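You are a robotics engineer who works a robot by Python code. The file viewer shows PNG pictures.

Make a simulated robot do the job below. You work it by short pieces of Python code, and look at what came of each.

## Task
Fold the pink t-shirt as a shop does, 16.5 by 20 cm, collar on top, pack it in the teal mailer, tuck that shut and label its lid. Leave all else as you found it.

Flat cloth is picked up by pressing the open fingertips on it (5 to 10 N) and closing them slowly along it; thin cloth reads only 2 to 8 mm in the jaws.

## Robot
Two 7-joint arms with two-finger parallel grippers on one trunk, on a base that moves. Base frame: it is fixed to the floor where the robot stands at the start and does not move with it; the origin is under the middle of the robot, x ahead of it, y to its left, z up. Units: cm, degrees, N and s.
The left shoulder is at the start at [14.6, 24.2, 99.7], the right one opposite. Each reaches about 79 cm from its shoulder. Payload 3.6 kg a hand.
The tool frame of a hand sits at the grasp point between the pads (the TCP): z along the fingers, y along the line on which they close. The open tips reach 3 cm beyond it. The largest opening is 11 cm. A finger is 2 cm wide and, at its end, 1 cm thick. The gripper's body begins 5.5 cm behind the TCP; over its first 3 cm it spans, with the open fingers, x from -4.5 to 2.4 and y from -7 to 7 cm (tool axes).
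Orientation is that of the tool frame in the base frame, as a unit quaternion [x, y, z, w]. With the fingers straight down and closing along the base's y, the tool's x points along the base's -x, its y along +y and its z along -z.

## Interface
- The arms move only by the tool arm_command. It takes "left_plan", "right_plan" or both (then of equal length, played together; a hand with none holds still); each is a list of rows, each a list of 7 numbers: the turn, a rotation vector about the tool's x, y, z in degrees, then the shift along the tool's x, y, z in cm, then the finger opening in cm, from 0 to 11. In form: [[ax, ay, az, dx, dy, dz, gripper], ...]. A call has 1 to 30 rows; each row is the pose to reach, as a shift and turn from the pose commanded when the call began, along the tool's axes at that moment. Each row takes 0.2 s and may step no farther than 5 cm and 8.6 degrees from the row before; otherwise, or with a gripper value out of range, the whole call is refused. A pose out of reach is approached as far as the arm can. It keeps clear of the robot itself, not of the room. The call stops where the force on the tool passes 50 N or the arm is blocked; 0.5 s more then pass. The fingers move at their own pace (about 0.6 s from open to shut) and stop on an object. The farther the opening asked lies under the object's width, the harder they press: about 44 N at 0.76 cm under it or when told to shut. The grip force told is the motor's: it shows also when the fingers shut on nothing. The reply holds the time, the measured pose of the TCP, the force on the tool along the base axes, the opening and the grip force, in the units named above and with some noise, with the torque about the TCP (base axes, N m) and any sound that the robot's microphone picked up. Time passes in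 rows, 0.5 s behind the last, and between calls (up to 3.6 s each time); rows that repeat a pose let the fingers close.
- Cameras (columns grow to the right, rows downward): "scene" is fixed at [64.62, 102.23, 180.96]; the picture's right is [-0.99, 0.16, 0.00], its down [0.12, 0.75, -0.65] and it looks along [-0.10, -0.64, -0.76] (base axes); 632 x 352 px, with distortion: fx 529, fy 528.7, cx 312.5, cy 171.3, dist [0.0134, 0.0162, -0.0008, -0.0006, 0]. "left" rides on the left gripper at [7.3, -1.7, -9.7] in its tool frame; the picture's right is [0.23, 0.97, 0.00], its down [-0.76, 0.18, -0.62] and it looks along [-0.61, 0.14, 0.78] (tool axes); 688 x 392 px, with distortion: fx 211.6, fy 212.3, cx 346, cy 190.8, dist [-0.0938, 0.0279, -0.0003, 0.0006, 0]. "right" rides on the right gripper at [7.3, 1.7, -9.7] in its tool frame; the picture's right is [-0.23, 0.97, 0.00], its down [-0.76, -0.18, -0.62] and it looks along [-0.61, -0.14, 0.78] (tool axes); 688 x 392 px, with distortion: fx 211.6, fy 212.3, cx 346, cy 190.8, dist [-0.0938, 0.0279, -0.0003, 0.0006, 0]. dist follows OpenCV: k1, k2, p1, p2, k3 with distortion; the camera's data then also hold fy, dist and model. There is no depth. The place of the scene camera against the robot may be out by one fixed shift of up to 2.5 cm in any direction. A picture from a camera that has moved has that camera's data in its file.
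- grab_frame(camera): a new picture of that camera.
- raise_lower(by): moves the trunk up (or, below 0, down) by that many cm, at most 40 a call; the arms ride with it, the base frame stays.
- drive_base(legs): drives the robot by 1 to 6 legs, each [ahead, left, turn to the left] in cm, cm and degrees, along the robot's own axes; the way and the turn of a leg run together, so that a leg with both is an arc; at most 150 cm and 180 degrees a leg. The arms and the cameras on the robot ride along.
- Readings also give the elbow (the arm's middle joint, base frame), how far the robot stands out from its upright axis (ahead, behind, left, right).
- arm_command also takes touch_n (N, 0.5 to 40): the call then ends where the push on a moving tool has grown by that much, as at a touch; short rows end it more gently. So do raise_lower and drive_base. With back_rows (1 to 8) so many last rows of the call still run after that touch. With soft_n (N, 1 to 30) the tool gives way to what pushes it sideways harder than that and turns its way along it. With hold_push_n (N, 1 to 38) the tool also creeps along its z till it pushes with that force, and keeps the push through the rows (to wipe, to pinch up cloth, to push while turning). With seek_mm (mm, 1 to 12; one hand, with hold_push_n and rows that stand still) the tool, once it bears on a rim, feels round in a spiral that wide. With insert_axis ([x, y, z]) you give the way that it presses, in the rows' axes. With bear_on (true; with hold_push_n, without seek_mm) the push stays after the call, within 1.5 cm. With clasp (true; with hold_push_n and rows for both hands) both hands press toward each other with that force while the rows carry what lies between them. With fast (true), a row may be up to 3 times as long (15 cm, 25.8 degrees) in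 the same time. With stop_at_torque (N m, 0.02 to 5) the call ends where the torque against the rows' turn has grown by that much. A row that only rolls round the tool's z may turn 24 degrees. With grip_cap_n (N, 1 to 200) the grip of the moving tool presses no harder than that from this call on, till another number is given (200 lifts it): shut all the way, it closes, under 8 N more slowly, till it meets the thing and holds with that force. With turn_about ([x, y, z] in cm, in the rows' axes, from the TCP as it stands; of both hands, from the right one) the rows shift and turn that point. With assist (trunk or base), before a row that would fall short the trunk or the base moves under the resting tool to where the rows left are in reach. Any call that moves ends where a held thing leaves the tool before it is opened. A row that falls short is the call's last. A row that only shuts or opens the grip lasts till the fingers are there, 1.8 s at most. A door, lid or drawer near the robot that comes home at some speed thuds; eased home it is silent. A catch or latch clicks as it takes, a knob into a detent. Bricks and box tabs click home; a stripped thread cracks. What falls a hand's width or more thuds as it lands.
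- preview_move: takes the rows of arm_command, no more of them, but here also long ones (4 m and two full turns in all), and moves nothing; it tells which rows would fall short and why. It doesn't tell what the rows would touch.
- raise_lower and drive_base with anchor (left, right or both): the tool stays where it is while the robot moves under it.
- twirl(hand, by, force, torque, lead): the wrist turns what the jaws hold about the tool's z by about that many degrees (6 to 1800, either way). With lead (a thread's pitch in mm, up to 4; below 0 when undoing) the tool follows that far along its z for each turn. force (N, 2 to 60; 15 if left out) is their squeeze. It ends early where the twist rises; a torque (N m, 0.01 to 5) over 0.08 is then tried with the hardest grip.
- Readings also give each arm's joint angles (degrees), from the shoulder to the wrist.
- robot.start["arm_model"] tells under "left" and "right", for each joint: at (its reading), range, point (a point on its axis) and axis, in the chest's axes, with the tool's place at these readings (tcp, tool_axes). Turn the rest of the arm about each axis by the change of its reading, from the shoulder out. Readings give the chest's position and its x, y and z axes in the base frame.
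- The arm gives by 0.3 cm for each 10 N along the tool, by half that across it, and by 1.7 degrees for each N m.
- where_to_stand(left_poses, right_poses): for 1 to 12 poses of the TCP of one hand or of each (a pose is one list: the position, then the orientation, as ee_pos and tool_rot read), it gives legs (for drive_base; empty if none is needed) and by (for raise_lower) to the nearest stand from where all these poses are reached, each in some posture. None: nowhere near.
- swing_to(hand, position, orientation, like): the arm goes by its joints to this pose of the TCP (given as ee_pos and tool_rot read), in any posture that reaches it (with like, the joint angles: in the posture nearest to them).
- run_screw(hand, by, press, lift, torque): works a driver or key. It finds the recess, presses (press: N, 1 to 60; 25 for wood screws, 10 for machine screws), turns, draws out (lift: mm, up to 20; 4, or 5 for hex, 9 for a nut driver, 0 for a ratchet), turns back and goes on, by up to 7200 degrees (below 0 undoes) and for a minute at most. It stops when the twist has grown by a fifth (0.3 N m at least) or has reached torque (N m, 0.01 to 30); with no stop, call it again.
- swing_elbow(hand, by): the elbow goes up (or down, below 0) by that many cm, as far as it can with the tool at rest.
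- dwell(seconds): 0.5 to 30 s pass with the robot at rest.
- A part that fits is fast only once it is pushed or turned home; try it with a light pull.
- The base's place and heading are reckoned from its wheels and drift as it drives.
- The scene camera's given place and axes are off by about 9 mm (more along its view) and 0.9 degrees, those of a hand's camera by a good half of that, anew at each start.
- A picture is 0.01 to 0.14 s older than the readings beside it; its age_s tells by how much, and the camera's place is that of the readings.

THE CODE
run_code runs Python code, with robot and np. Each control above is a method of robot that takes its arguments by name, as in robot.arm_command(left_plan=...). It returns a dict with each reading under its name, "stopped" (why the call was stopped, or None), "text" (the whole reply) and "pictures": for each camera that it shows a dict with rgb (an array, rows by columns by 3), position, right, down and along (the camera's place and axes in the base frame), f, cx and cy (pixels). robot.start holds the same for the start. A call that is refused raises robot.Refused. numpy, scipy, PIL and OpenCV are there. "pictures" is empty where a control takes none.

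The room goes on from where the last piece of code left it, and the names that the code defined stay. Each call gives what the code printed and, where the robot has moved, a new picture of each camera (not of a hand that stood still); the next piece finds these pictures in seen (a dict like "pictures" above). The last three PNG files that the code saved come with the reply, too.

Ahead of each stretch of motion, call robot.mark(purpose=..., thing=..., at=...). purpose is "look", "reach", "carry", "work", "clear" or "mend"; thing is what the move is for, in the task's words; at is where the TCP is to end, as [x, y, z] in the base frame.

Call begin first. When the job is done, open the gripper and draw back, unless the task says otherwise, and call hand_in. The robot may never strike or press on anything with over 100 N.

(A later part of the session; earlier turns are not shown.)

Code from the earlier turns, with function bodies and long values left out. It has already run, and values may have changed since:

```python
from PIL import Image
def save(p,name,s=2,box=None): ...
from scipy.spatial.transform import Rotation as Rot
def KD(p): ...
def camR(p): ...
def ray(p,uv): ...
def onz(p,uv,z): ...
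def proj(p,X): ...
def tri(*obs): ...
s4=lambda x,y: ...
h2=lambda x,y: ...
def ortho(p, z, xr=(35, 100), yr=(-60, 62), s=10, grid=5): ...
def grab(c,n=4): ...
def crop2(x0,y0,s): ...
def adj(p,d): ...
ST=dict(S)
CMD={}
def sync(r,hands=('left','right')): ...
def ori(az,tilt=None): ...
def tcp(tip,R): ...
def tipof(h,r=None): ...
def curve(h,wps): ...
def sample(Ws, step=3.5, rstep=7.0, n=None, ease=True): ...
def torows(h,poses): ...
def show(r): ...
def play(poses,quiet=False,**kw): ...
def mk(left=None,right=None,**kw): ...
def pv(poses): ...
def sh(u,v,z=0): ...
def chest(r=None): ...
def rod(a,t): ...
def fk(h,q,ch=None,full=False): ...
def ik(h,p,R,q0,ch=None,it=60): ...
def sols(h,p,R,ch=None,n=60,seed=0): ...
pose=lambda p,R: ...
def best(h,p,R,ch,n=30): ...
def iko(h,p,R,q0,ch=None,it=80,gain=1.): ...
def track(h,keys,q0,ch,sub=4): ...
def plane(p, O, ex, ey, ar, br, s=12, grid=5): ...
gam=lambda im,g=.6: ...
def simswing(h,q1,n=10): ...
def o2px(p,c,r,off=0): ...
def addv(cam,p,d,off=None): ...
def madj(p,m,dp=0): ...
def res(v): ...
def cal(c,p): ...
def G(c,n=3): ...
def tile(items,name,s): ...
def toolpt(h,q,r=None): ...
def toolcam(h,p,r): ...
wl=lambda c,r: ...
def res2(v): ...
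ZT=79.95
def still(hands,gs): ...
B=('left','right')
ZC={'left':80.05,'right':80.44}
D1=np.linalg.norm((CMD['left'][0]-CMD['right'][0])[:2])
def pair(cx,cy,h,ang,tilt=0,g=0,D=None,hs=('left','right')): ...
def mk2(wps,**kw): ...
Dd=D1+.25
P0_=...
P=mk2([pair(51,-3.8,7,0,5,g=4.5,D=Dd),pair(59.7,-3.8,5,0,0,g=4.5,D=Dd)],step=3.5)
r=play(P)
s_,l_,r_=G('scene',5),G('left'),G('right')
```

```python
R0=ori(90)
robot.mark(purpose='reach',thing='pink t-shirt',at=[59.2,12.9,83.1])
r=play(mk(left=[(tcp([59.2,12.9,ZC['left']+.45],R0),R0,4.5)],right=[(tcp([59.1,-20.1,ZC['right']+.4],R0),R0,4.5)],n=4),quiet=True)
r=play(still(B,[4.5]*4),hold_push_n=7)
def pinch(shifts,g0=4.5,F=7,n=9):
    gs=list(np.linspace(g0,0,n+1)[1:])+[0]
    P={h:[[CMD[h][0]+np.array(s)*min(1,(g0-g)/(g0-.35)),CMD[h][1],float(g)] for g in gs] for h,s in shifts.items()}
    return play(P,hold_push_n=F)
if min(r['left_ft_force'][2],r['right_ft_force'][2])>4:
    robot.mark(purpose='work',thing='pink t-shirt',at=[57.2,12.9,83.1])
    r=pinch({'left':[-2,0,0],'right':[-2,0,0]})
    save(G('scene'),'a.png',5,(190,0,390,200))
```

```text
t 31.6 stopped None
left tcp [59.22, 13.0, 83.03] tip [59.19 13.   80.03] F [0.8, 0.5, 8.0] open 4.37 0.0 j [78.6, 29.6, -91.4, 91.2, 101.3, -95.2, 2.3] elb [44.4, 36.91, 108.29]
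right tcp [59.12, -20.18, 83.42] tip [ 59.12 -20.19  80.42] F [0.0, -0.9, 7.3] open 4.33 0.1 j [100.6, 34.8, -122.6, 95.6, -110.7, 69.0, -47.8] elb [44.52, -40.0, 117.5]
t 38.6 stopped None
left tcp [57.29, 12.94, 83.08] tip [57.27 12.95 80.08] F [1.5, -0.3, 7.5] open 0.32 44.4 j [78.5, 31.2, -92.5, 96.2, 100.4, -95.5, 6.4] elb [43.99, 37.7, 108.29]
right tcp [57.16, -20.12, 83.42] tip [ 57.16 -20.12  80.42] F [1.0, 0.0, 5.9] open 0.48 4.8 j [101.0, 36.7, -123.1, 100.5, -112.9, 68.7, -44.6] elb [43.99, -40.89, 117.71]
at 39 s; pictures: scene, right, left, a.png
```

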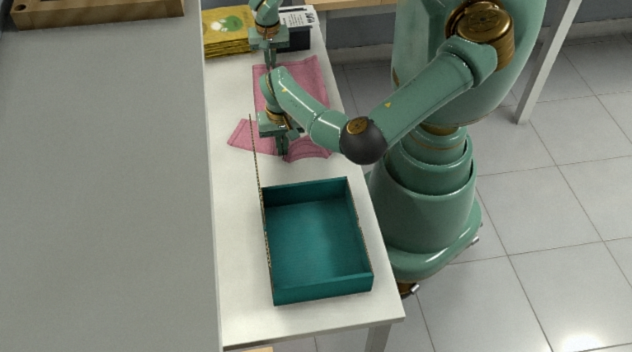

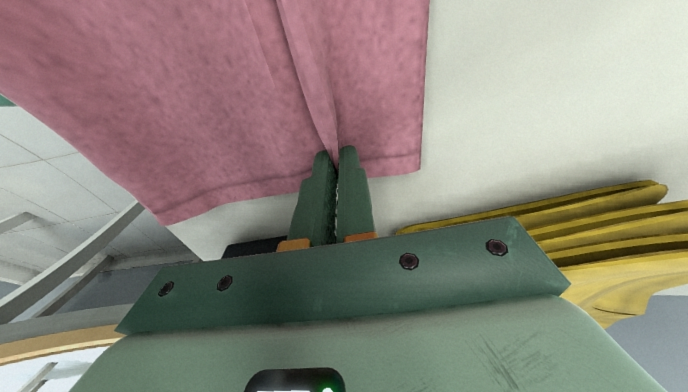

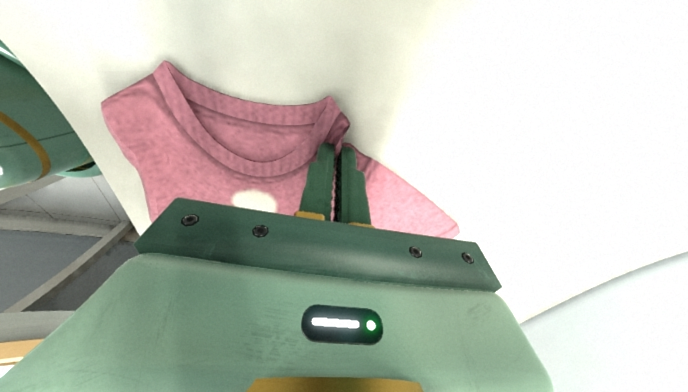

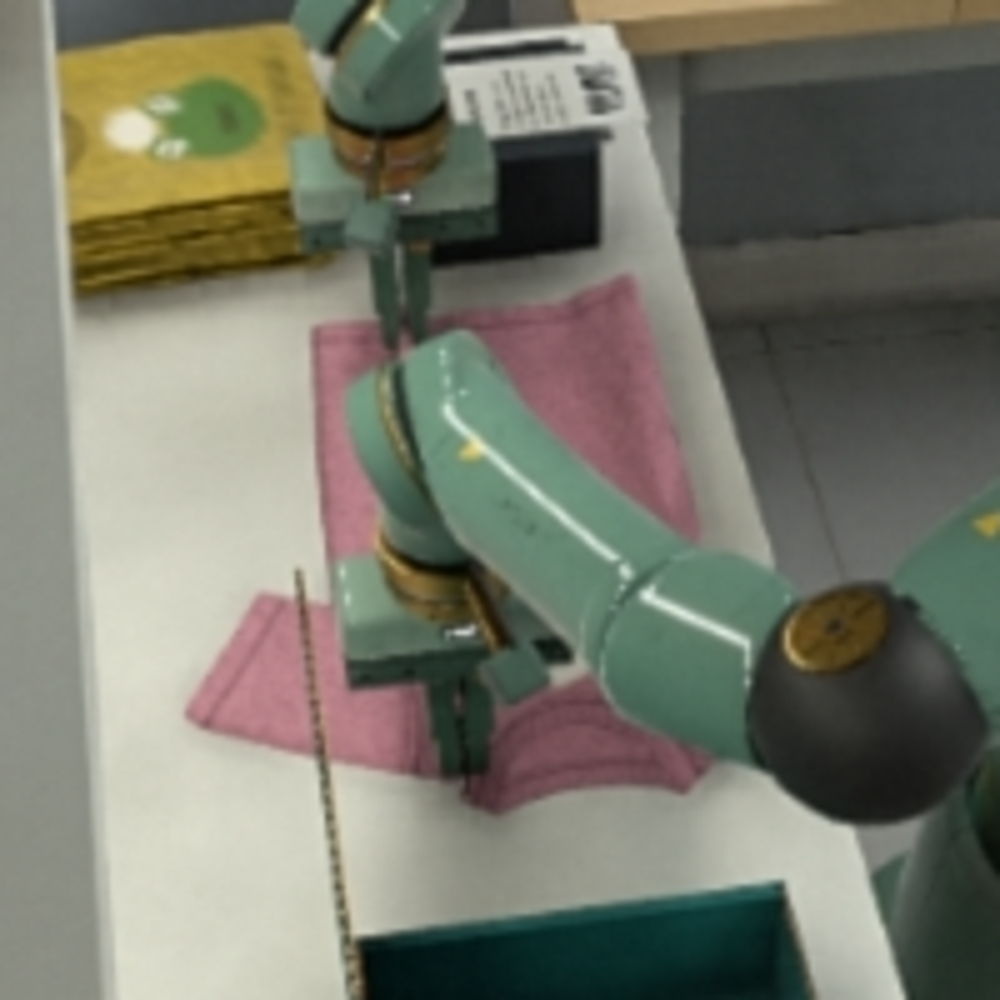

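```python
r=play(still(['right'],[0]))
D1=CMD['left'][0][1]-CMD['right'][0][1];cy=(CMD['left'][0][1]+CMD['right'][0][1])/2;print(D1,cy);Dd=D1+.3
up=[pair(56.6,cy,3.5,0,-3,D=D1+.1),pair(53,cy,9,0,-12,D=Dd),pair(47.5,cy,13.3,0,-18,D=Dd),pair(41.8,cy,14.7,0,-20,D=Dd)]
dn=[pair(42,cy,12.6,0,-20,D=Dd),pair(45.8,cy,8.5,0,-20,D=Dd),pair(49.8,cy,4.4,0,-20,D=Dd),pair(54,cy,2,0,-20,D=Dd),pair(57,cy,1.2,0,-20,D=Dd)]
r=pv(mk2(up+dn,step=2))
q=np.array(ST['left_joint angles'])
for w in up+dn:
    q,e,m=iko('left',w[0][0],w[0][1],q,None,20,.2);p,_,pts,_=fk('left',q,None,True)
    seg=np.vstack([np.linspace(pts[i],pts[i+1],10) for i in(3,4,5)])
    d=np.linalg.norm(seg-np.stack([np.full(30,64.2),np.clip(seg[:,1],23.3,59),np.clip(seg[:,2],87,107)],1),axis=1).min()
    print(p.round(),q.round(),round(m),'to wing',d.round(1))
```

```text
t 38.9 stopped None
left tcp [57.3, 12.94, 83.08] tip [57.27 12.96 80.08] F [1.2, -0.1, 7.8] open 0.32 43.8 j [78.5, 31.2, -92.5, 96.2, 100.5, -95.6, 6.4] elb [43.99, 37.7, 108.29]
right tcp [57.16, -20.12, 83.42] tip [ 57.15 -20.12  80.42] F [0.5, -0.2, 5.9] open 0.48 4.9 j [101.1, 36.6, -123.1, 100.5, -112.9, 68.7, -44.5] elb [43.99, -40.89, 117.71]
33.06 -3.5900000000000007
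24 rows: every row is in reach
[57. 13. 87.] [  82.   32.  -92.   98.  108. -100.    8.] 46 to wing 9.9
[54. 13. 92.] [  89.   34.  -92.  102.  127. -108.   13.] 37 to wing 10.7
[48. 13. 96.] [  95.   36.  -93.  112.  139. -110.   21.] 25 to wing 14.4
[43. 13. 98.] [  97.   39.  -94.  123.  141. -107.   28.] 21 to wing 18.2
[43. 13. 95.] [  94.   39.  -95.  122.  137. -106.   26.] 22 to wing 17.2
[47. 13. 91.] [  88.   36.  -95.  112.  132. -107.   19.] 32 to wing 13.3
[51. 13. 87.] [  83.   33.  -93.   99.  128. -107.   11.] 36 to wing 10.2
[55. 13. 85.] [  80.   28.  -92.   86.  126. -109.    3.] 38 to wing 7.5
[58. 13. 84.] [  80.   24.  -90.   76.  127. -110.   -2.] 37 to wing 5.8
at 39 s; pictures: scene
```

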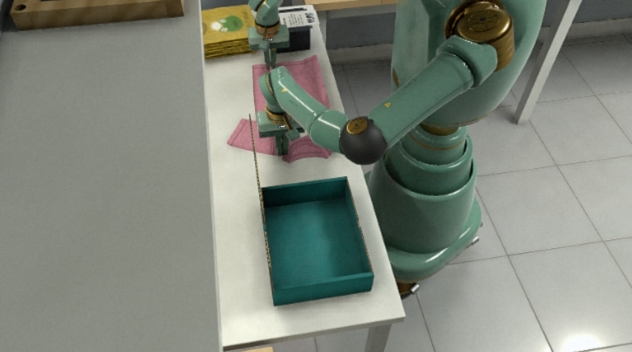

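```python
robot.mark(purpose='mend',thing='pink t-shirt',at=[57.2,-20.1,83.4])
r=play(still(['right'],[.9,0,0]))
```

```text
t 41.4 stopped None
left tcp [57.3, 12.94, 83.08] tip [57.27 12.96 80.08] F [0.9, 0.1, 7.9] open 0.32 44.4 j [78.6, 31.2, -92.5, 96.2, 100.5, -95.6, 6.4] elb [43.99, 37.7, 108.29]
right tcp [57.25, -20.15, 83.5] tip [ 57.24 -20.15  80.5 ] F [0.0, 0.3, 0.8] open 0.34 27.4 j [101.1, 36.6, -123.1, 100.3, -112.6, 68.9, -44.9] elb [43.99, -40.89, 117.71]
at 41 s; pictures: scene
```

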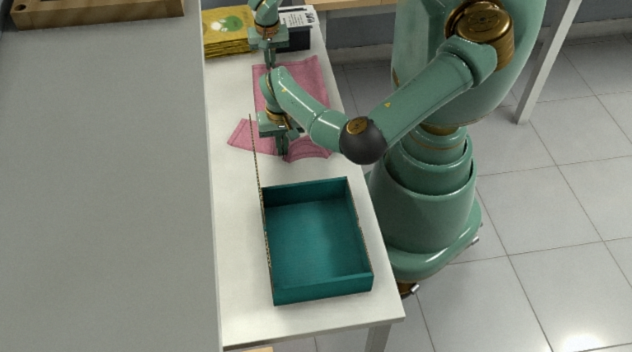

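```python
robot.mark(purpose='work',thing='pink t-shirt',at=up[-1][0][0].round(1).tolist())
r=play(mk2(up,step=2.0))
s_,l_,r_=G('scene',5),G('left'),G('right')
save(gam(s_['rgb']),'a.png',7,(240,30,380,175));save(l_,'b.png',4,(200,20,480,230))
```

```text
t 44.7 stopped None
left tcp [42.76, 13.22, 97.29] tip [41.73 13.22 94.47] F [0.0, -0.4, -0.4] open 0.32 43.9 j [98.6, 39.2, -95.8, 123.6, 140.0, -105.6, 26.8] elb [43.6, 41.51, 117.81]
right tcp [42.77, -20.26, 97.68] tip [ 41.75 -20.27  94.86] F [0.1, 0.1, -0.3] open 0.34 27.5 j [118.9, 48.2, -118.9, 127.1, -95.2, 92.7, -47.9] elb [39.2, -45.78, 124.72]
at 45 s; pictures: scene, right, left, a.png, b.png
```

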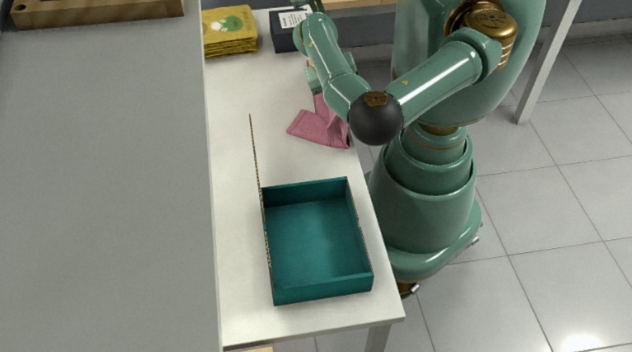

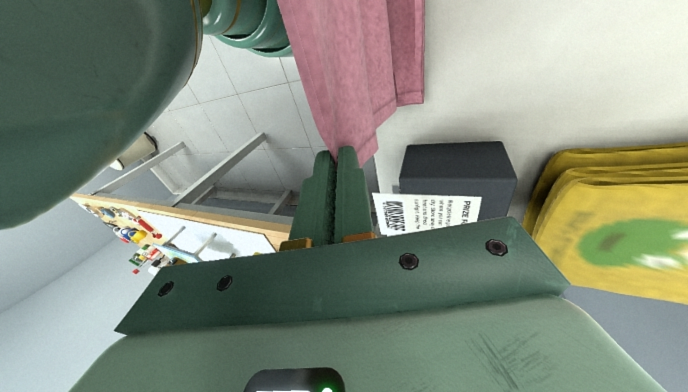

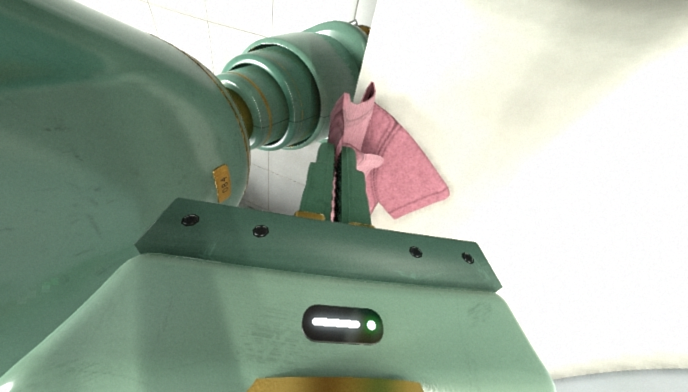

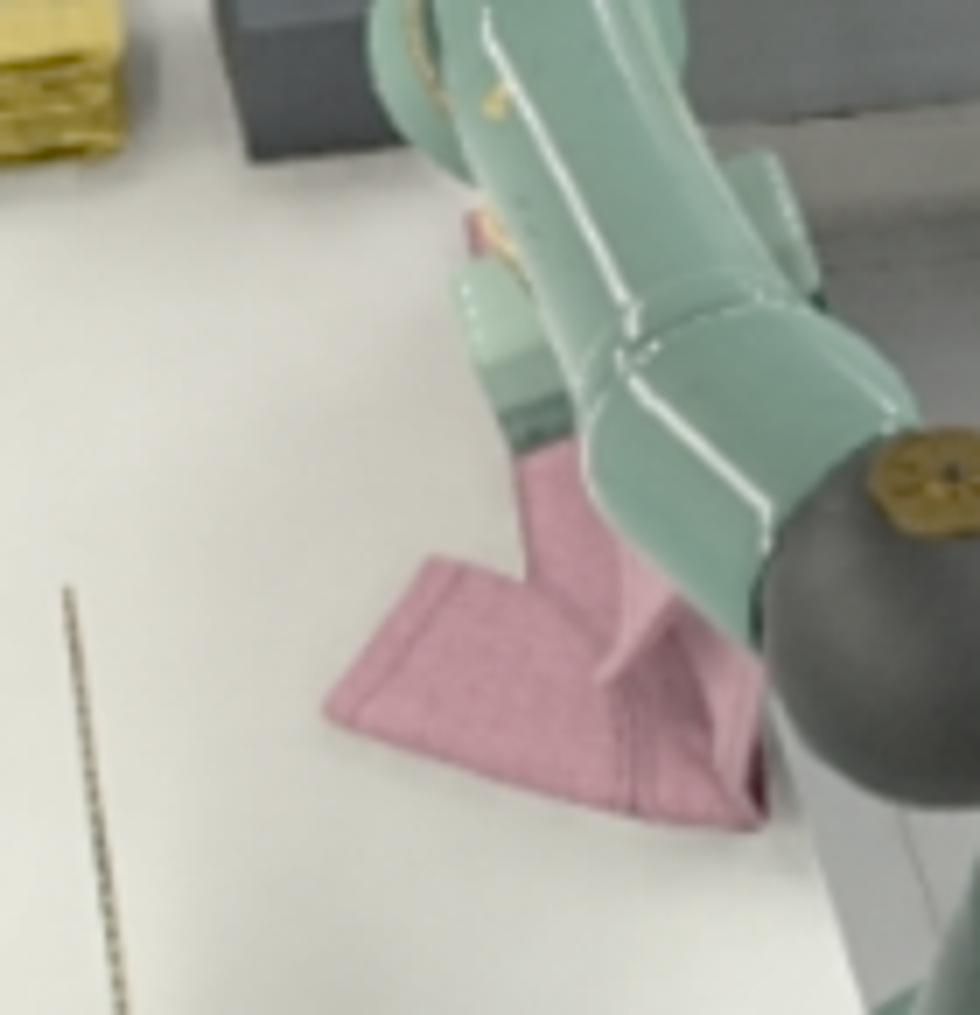

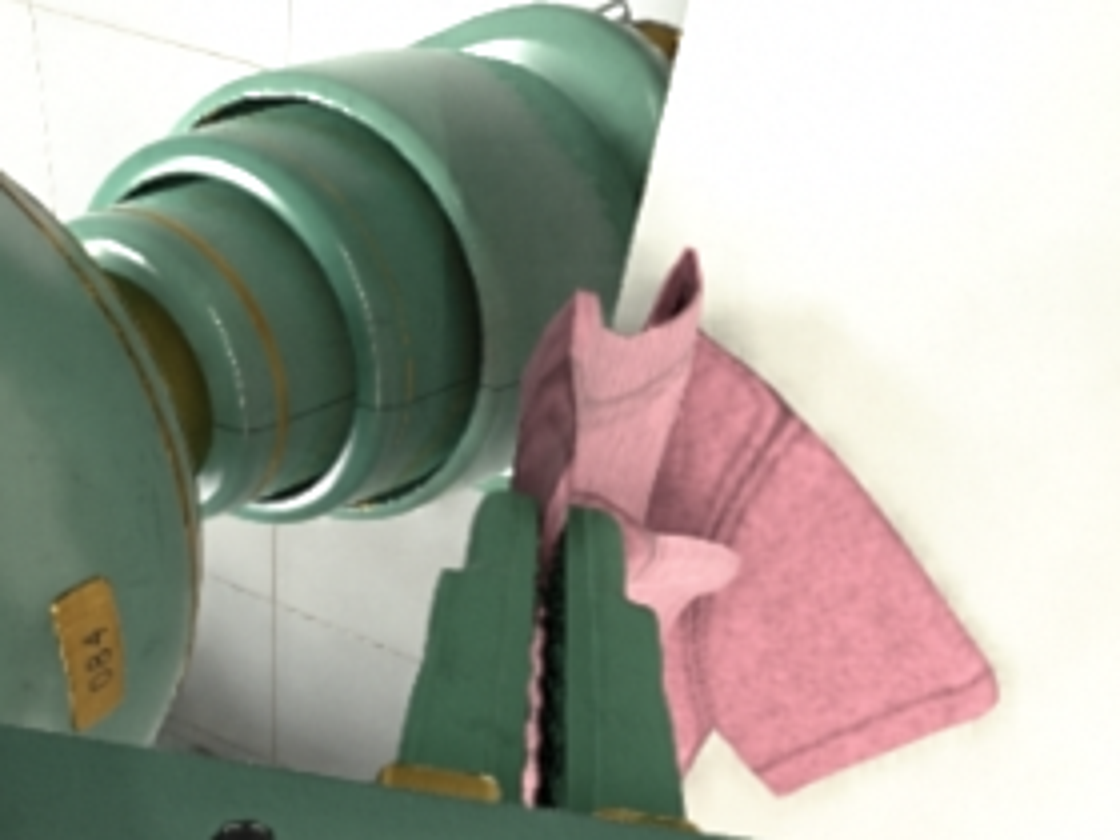

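```python
u=crop2(240,30,7)(607,682);w=crop2(200,20,4)(737,565)
print(tri((s_,u),(l_,w)))
for z in(80.3,81,82,84,86,88): X=onz(s_,u,z);print(X.round(1),proj(l_,X)[0].round())
print('near sleeve tip',onz(s_,crop2(240,30,7)(323,712),ZT+.2),'armpit',onz(s_,crop2(240,30,7)(527,582),ZT+.2),onz(r_,(424,102),ZT+.5))
save(gam(l_['rgb'],1.2),'a.png',10,(320,75,420,215));save(r_,'b.png',5,(270,0,450,180))
```

```text
(array([45.04,  8.28, 82.37]), [0.01, 0.01])
[44.6  6.3 80.3] [379. 166.]
[44.8  6.9 81. ] [381. 164.]
[45.   7.9 82. ] [383. 162.]
[45.4  9.8 84. ] [389. 157.]
[45.8 11.8 86. ] [395. 150.]
[46.2 13.7 88. ] [404. 141.]
near sleeve tip [55.38079692  6.01706868 80.15      ] armpit [46.71159693  0.31018899 80.15      ] [ 46.04386822 -21.82307761  80.45      ]
at 45 s; pictures: a.png, b.png
```

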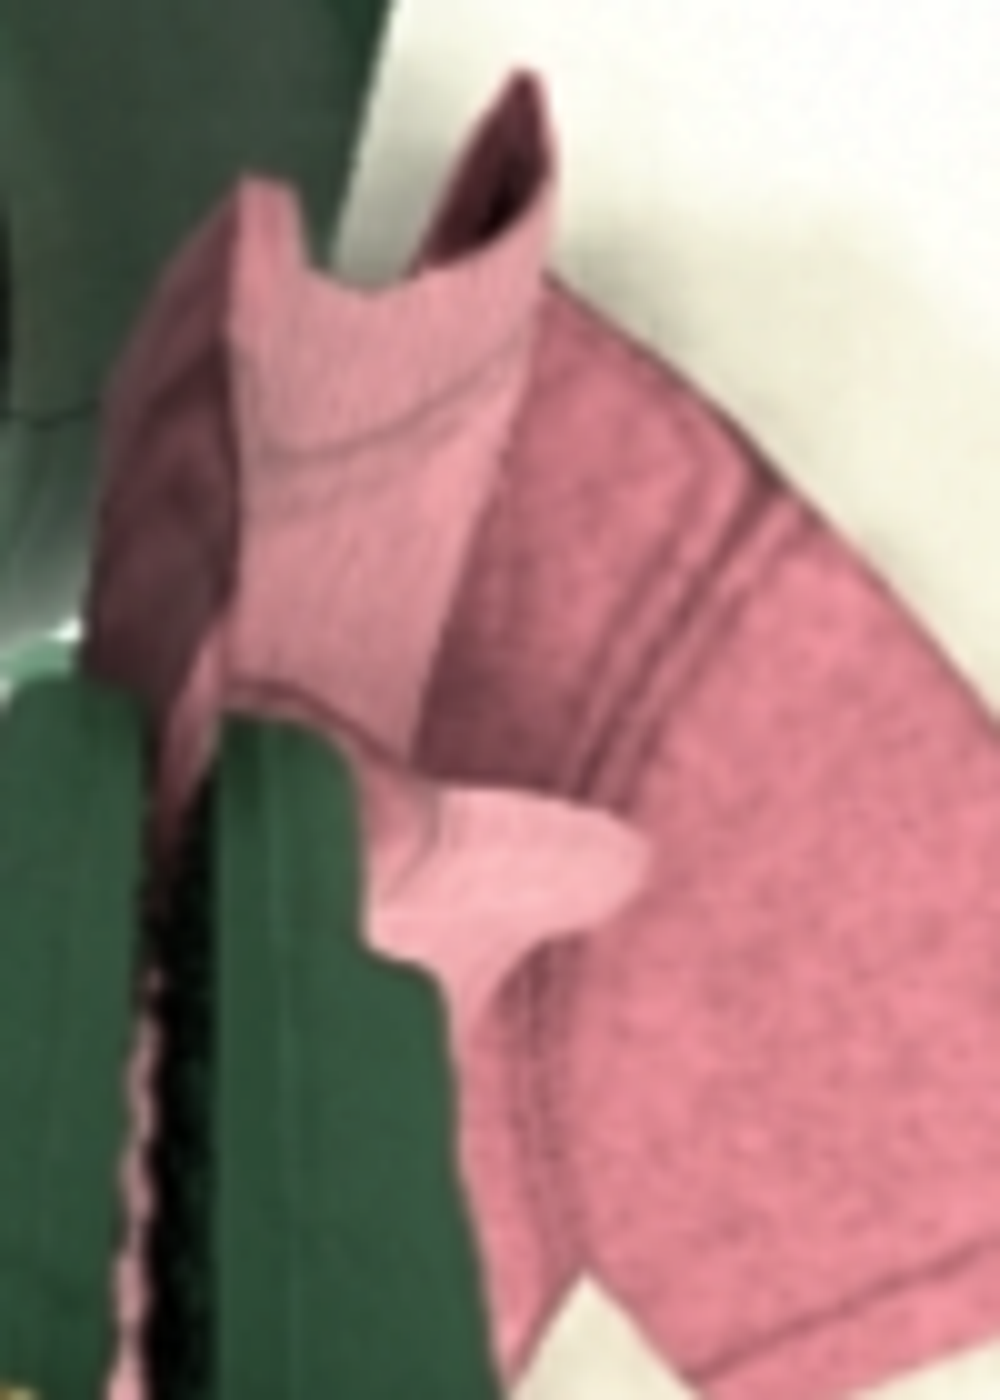

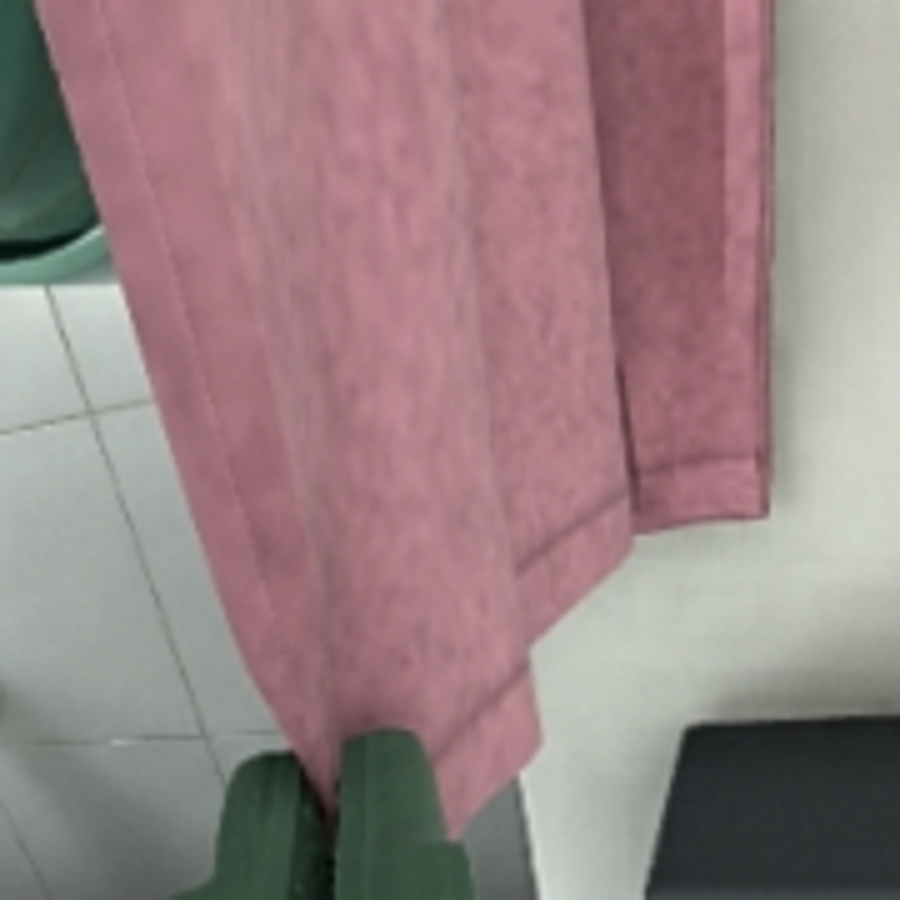

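```python
dn=[pair(41.2,cy,12.5,0,-20,D=Dd),pair(45.3,cy,9.0,0,-20,D=Dd),pair(49.2,cy,4.4,0,-21,D=Dd),pair(53.3,cy,2.1,0,-22,D=Dd),pair(56.3,cy,1.3,0,-22,D=Dd)]
P=mk2(dn,step=1.7);r=pv(P)
if 'short' not in r['text']:
    robot.mark(purpose='work',thing='pink t-shirt',at=dn[-1][0][0].round(1).tolist())
    r=play(P)
    s_=G('scene');save(s_,'a.png',5,(190,0,390,200))
```

```text
15 rows: every row is in reach
t 49.1 stopped None
left tcp [57.33, 13.13, 83.82] tip [56.2  13.11 81.04] F [-0.4, -0.7, 0.0] open 0.32 44.1 j [81.6, 24.0, -94.2, 75.9, 129.6, -107.8, -4.0] elb [45.9, 34.1, 109.18]
right tcp [57.36, -20.25, 84.27] tip [ 56.24 -20.26  81.49] F [-0.2, 0.4, -0.1] open 0.34 27.3 j [98.9, 28.5, -122.3, 79.8, -92.2, 88.2, -73.3] elb [46.12, -37.02, 116.69]
at 49 s; pictures: scene, right, left, a.png
```

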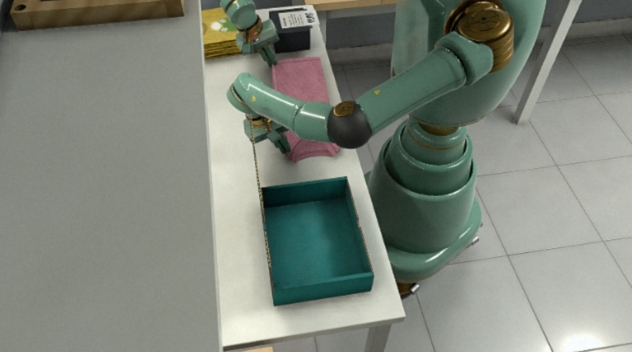

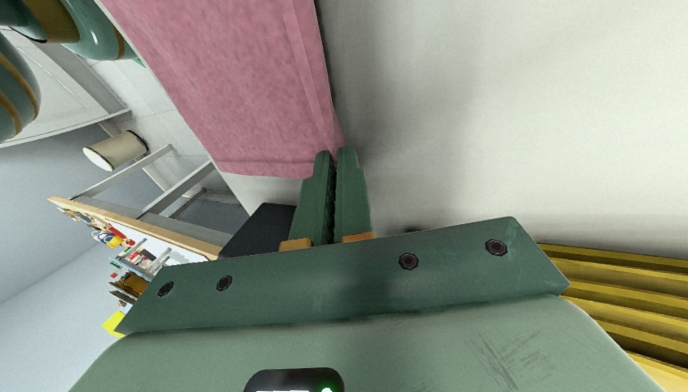

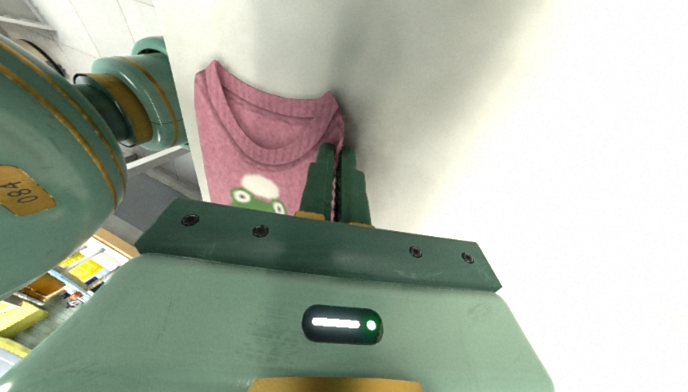

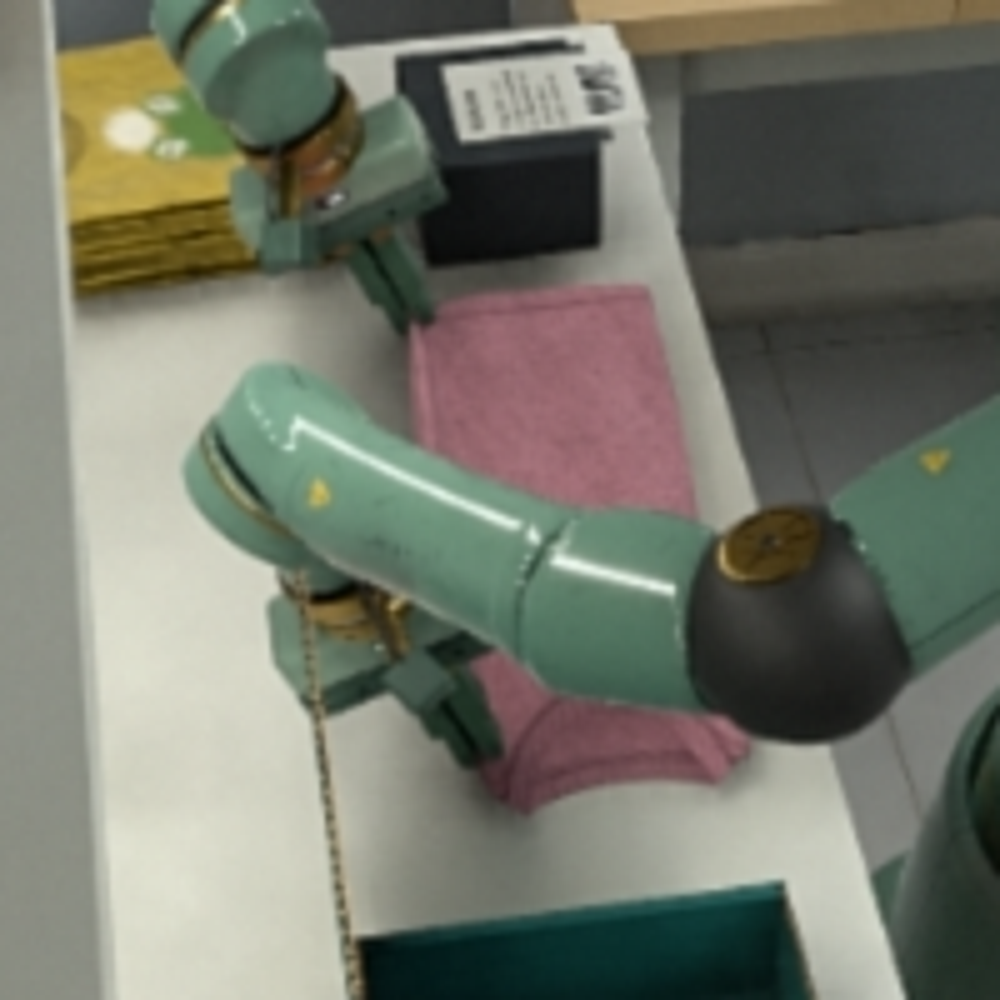

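```python
rel=[pair(56.5,cy,1.3,0,-22,g=1.5,D=Dd),pair(56.9,cy,1.7,0,-22,g=3.2,D=Dd),pair(57.6,cy,6,0,-16,g=4.5,D=Dd)]
robot.mark(purpose='clear',thing='pink t-shirt',at=rel[-1][0][0].round(1).tolist())
r=play(mk2(rel,step=2,n=6),quiet=True)
s_,l_,r_=G('scene',5),G('left'),G('right')
Image.fromarray(ortho(s_,ZT+1,(36,64),(-28,24),24,2)).save('a.png')
Image.fromarray(np.hstack([ortho(l_,ZT+1,(36,64),(-6,22),26,2),ortho(r_,ZT+1,(36,64),(-28,-6),26,2)])).save('b.png')
def mid(xn,xf,y,h,tn=6,tf=-12,tx=0,g=0):
    """near (left) and far (right) tips across the strip; tx>0: fingers point toward +y"""
    Rx=Rot.from_rotvec([np.radians(tx),0,0]);Rn=Rx*ori(180,[0,-tn,0]);Rf=Rx*ori(0,[0,-tf,0])
    return [(tcp([xn,y,ZC['left']+h],Rn),Rn,g),(tcp([xf,y,ZC['right']+h],Rf),Rf,g)]
via=[(tcp([47,5,88],ori(140)),ori(140),5.5),(tcp([58,-11,88],ori(40,[0,14,0])),ori(40,[0,14,0]),5.5)]
full=[via,mid(43.3,55.7,-3.2,5,g=5.5),mid(43.3,55.7,-3.2,.3,g=5.5),mid(44.5,56.9,4,10),mid(46,58.4,12,18),mid(46,58.4,3,8,tx=10),mid(46,58.4,-7,2,tx=20)]
r=pv(mk2(full[:3]));r=pv(mk2(full))
```

```text
17 rows: every row is in reach
31 rows: every row is in reach
at 51 s; pictures: scene, right, left, a.png, b.png
```

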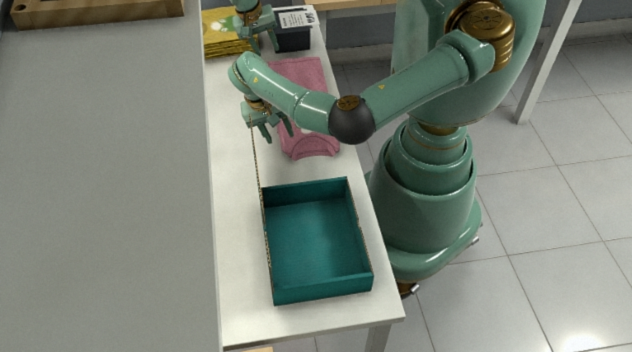

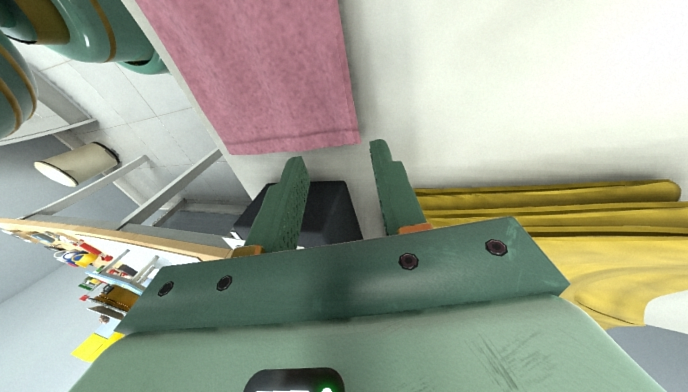

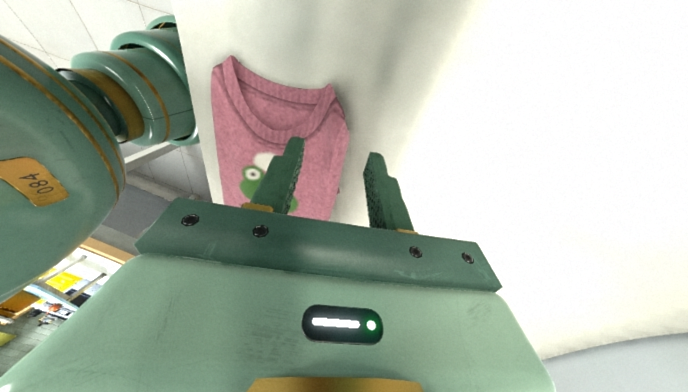

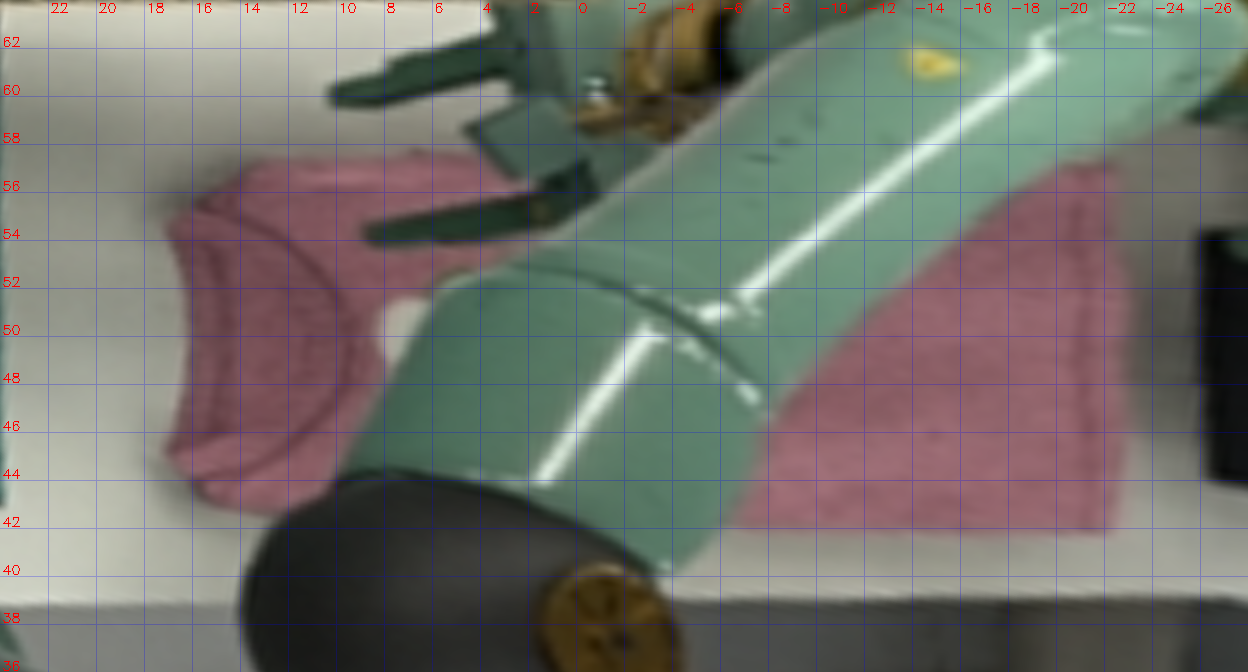

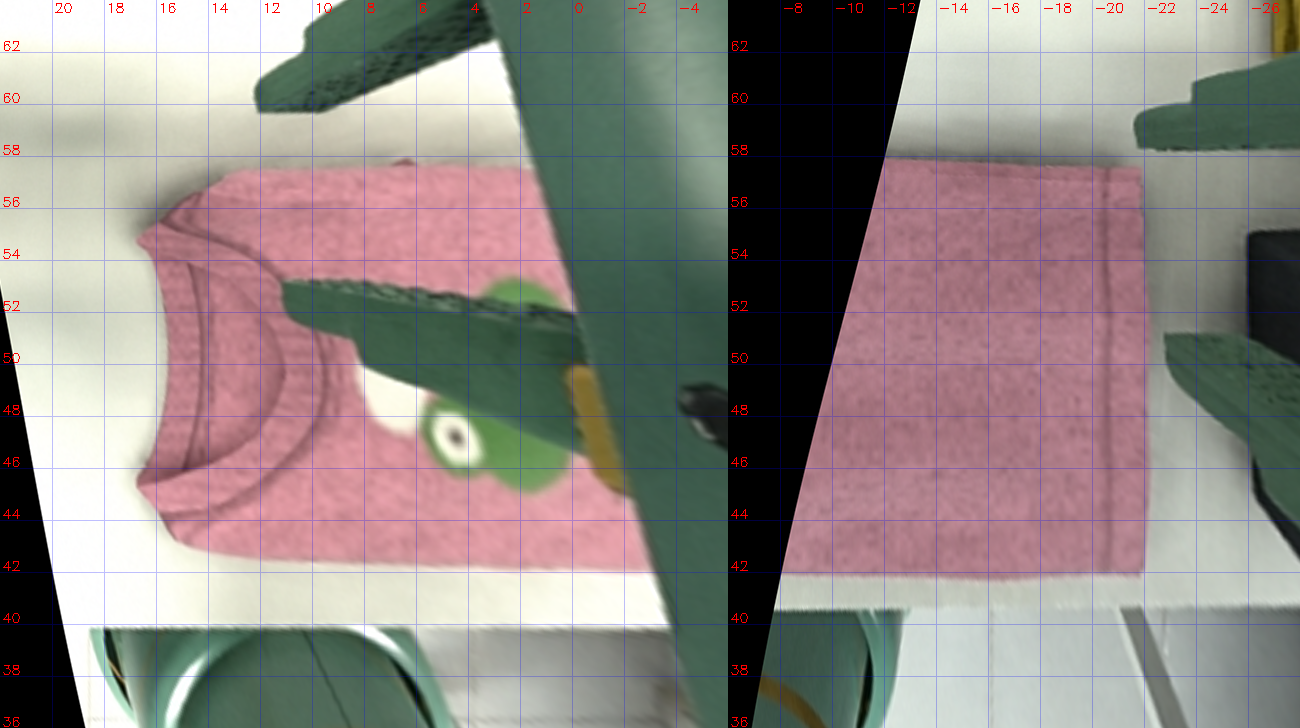

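```python
TN,TF=7,-13
via=[(tcp([47.5,5,87],ori(140)),ori(140),5.2),(tcp([57.5,-11,87],ori(40,[0,14,0])),ori(40,[0,14,0]),5.2)]
P=mk2([via,mid(43.9,56,-3.3,4,TN,TF,g=5.5)],rstep=7.5);r=pv(P)
if 'short' not in r['text']:
    robot.mark(purpose='reach',thing='pink t-shirt',at=P['left'][-1][0].round(1).tolist())
    r=play(P)
    s_,l_,r_=G('scene',5),G('left'),G('right')
    save(s_,'a.png',5,(220,0,400,180))
    Image.fromarray(np.vstack([ortho(l_,ZT+1,(36,64),(-28,24),20,2),ortho(r_,ZT+1,(36,64),(-28,24),20,2)])).save('b.png')
```

```text
15 rows: every row is in reach
t 54.1 stopped None
left tcp [43.42, -3.14, 86.72] tip [43.77 -3.16 83.74] F [0.4, 0.1, 0.0] open 5.42 0.1 j [95.1, 3.5, -110.9, 113.0, 97.5, -88.7, 140.0] elb [48.8, 23.19, 115.11]
right tcp [56.61, -3.26, 87.01] tip [55.92 -3.28 84.09] F [-0.1, -0.3, 0.0] open 5.33 0.1 j [98.6, 9.7, -114.0, 79.8, -97.5, 85.4, 39.8] elb [48.68, -26.9, 116.8]
at 54 s; pictures: scene, right, left, a.png, b.png
```

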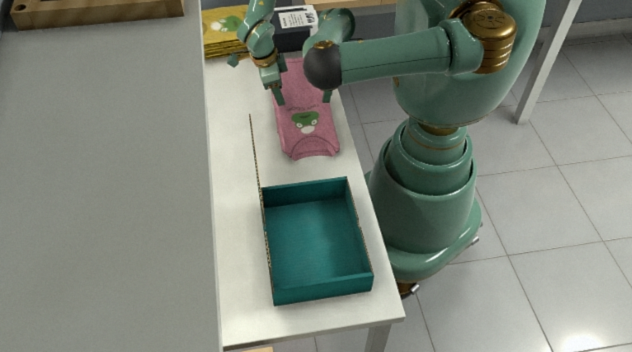

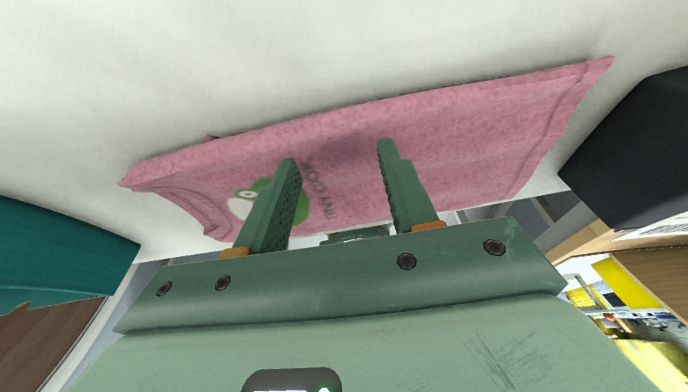

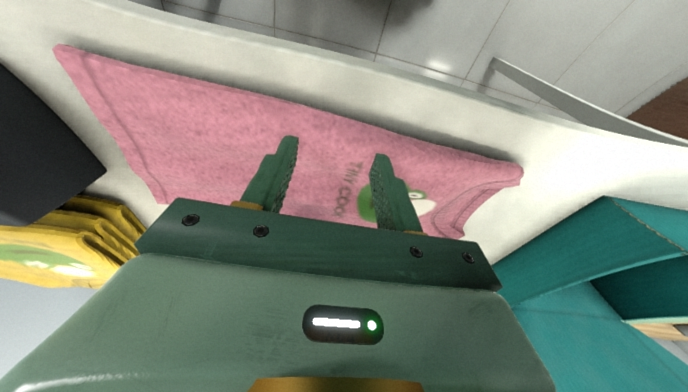

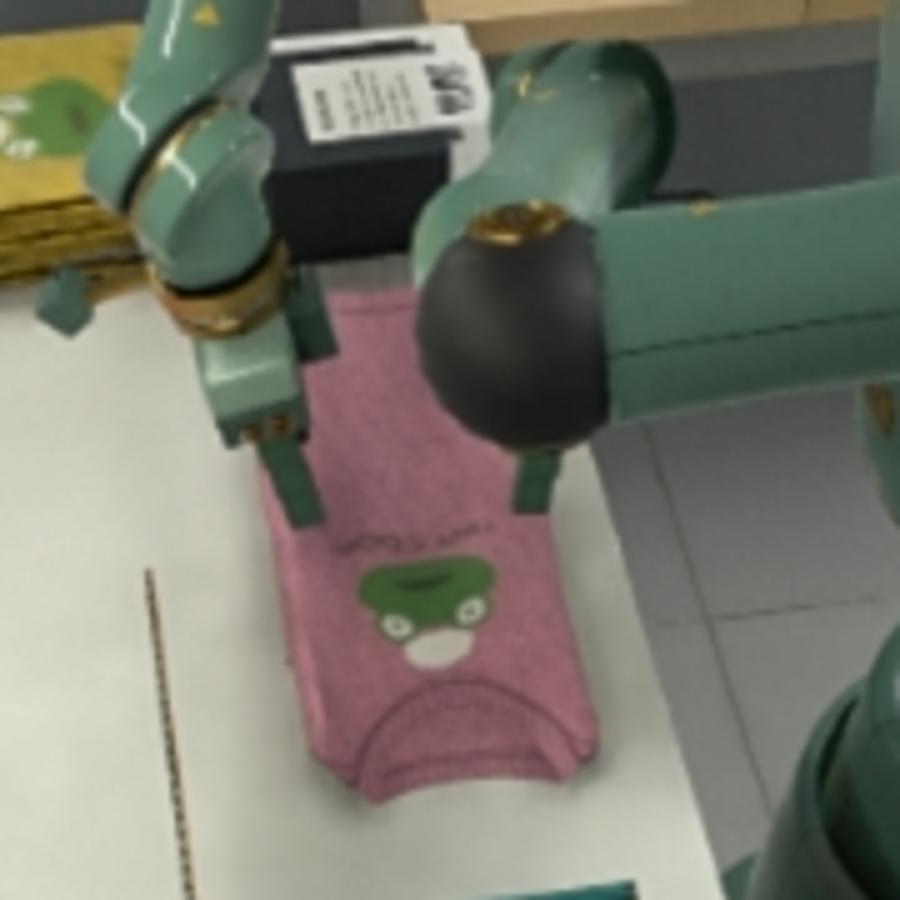

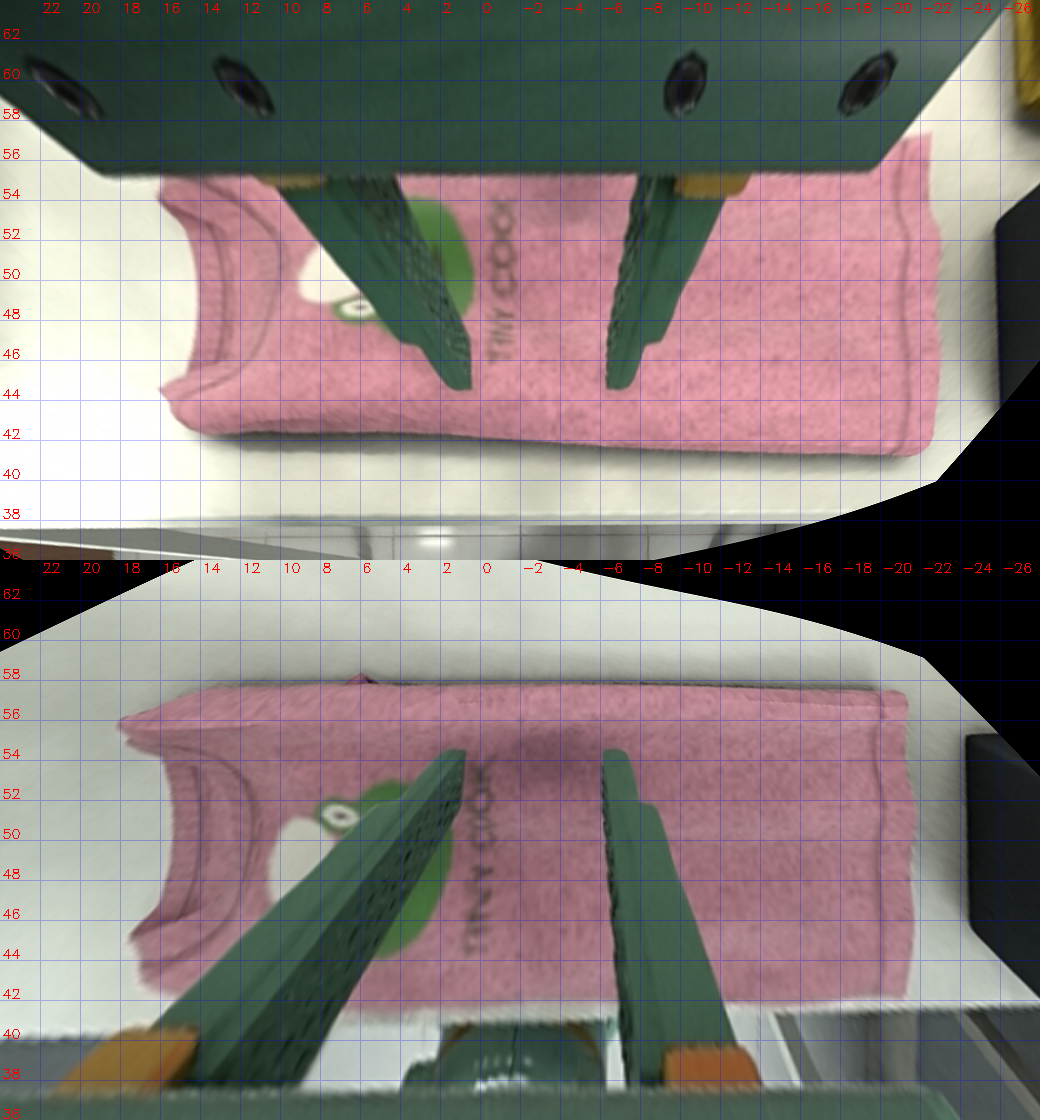

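```python
a=mid(43.9,56,-3.6,.9,TN,TF,g=5.5)[0];b=mid(43.9,56.0,-2.8,.9,TN,TF,g=5.5)[1]
robot.mark(purpose='reach',thing='pink t-shirt',at=a[0].round(1).tolist())
r=play(mk(left=[a],right=[b],n=3),quiet=True)
r=play(still(B,[5.5]*4),hold_push_n=9)
def pinch(shifts,g0=5.5,F=8,dg=.6):
    gs=list(np.arange(g0-dg,1.25,-dg))+[0,0]
    P={h:[[CMD[h][0]+np.array(s)*min(1,(g0-g)/(g0-.5)),CMD[h][1],float(g)] for g in gs] for h,s in shifts.items()}
    return play(P,hold_push_n=F)
if min(r['left_ft_force'][2],r['right_ft_force'][2])>5:
    robot.mark(purpose='work',thing='pink t-shirt',at=(CMD['left'][0]+[0,2,0]).round(1).tolist())
    r=pinch({'left':[0,2,0],'right':[0,2,0]},F=9)
    save(G('scene'),'a.png',5,(220,0,400,180))
```

```text
t 56.1 stopped None
left tcp [43.39, -3.55, 83.31] tip [43.74 -3.57 80.33] F [-0.6, 1.1, 8.9] open 5.4 0.1 j [90.5, 2.3, -113.4, 109.1, 92.4, -86.8, 138.5] elb [48.4, 22.61, 112.51]
right tcp [56.54, -2.8, 83.73] tip [55.88 -2.79 80.8 ] F [1.6, -0.2, 8.8] open 5.33 0.2 j [94.5, 8.1, -114.8, 76.4, -98.8, 82.3, 40.0] elb [48.61, -26.01, 114.61]
t 58.2 stopped None
left tcp [43.47, -1.62, 83.3] tip [43.83 -1.63 80.32] F [0.5, -1.8, 9.3] open 0.63 19.2 j [91.1, 5.5, -114.3, 112.3, 91.0, -86.5, 139.0] elb [48.5, 24.39, 112.72]
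right tcp [56.5, -0.94, 83.73] tip [55.84 -0.96 80.8 ] F [-0.4, -2.3, 8.4] open 0.69 24.2 j [94.1, 4.7, -114.5, 73.5, -98.7, 83.2, 40.3] elb [48.61, -24.2, 114.4]
at 58 s; pictures: scene, right, left, a.png
```

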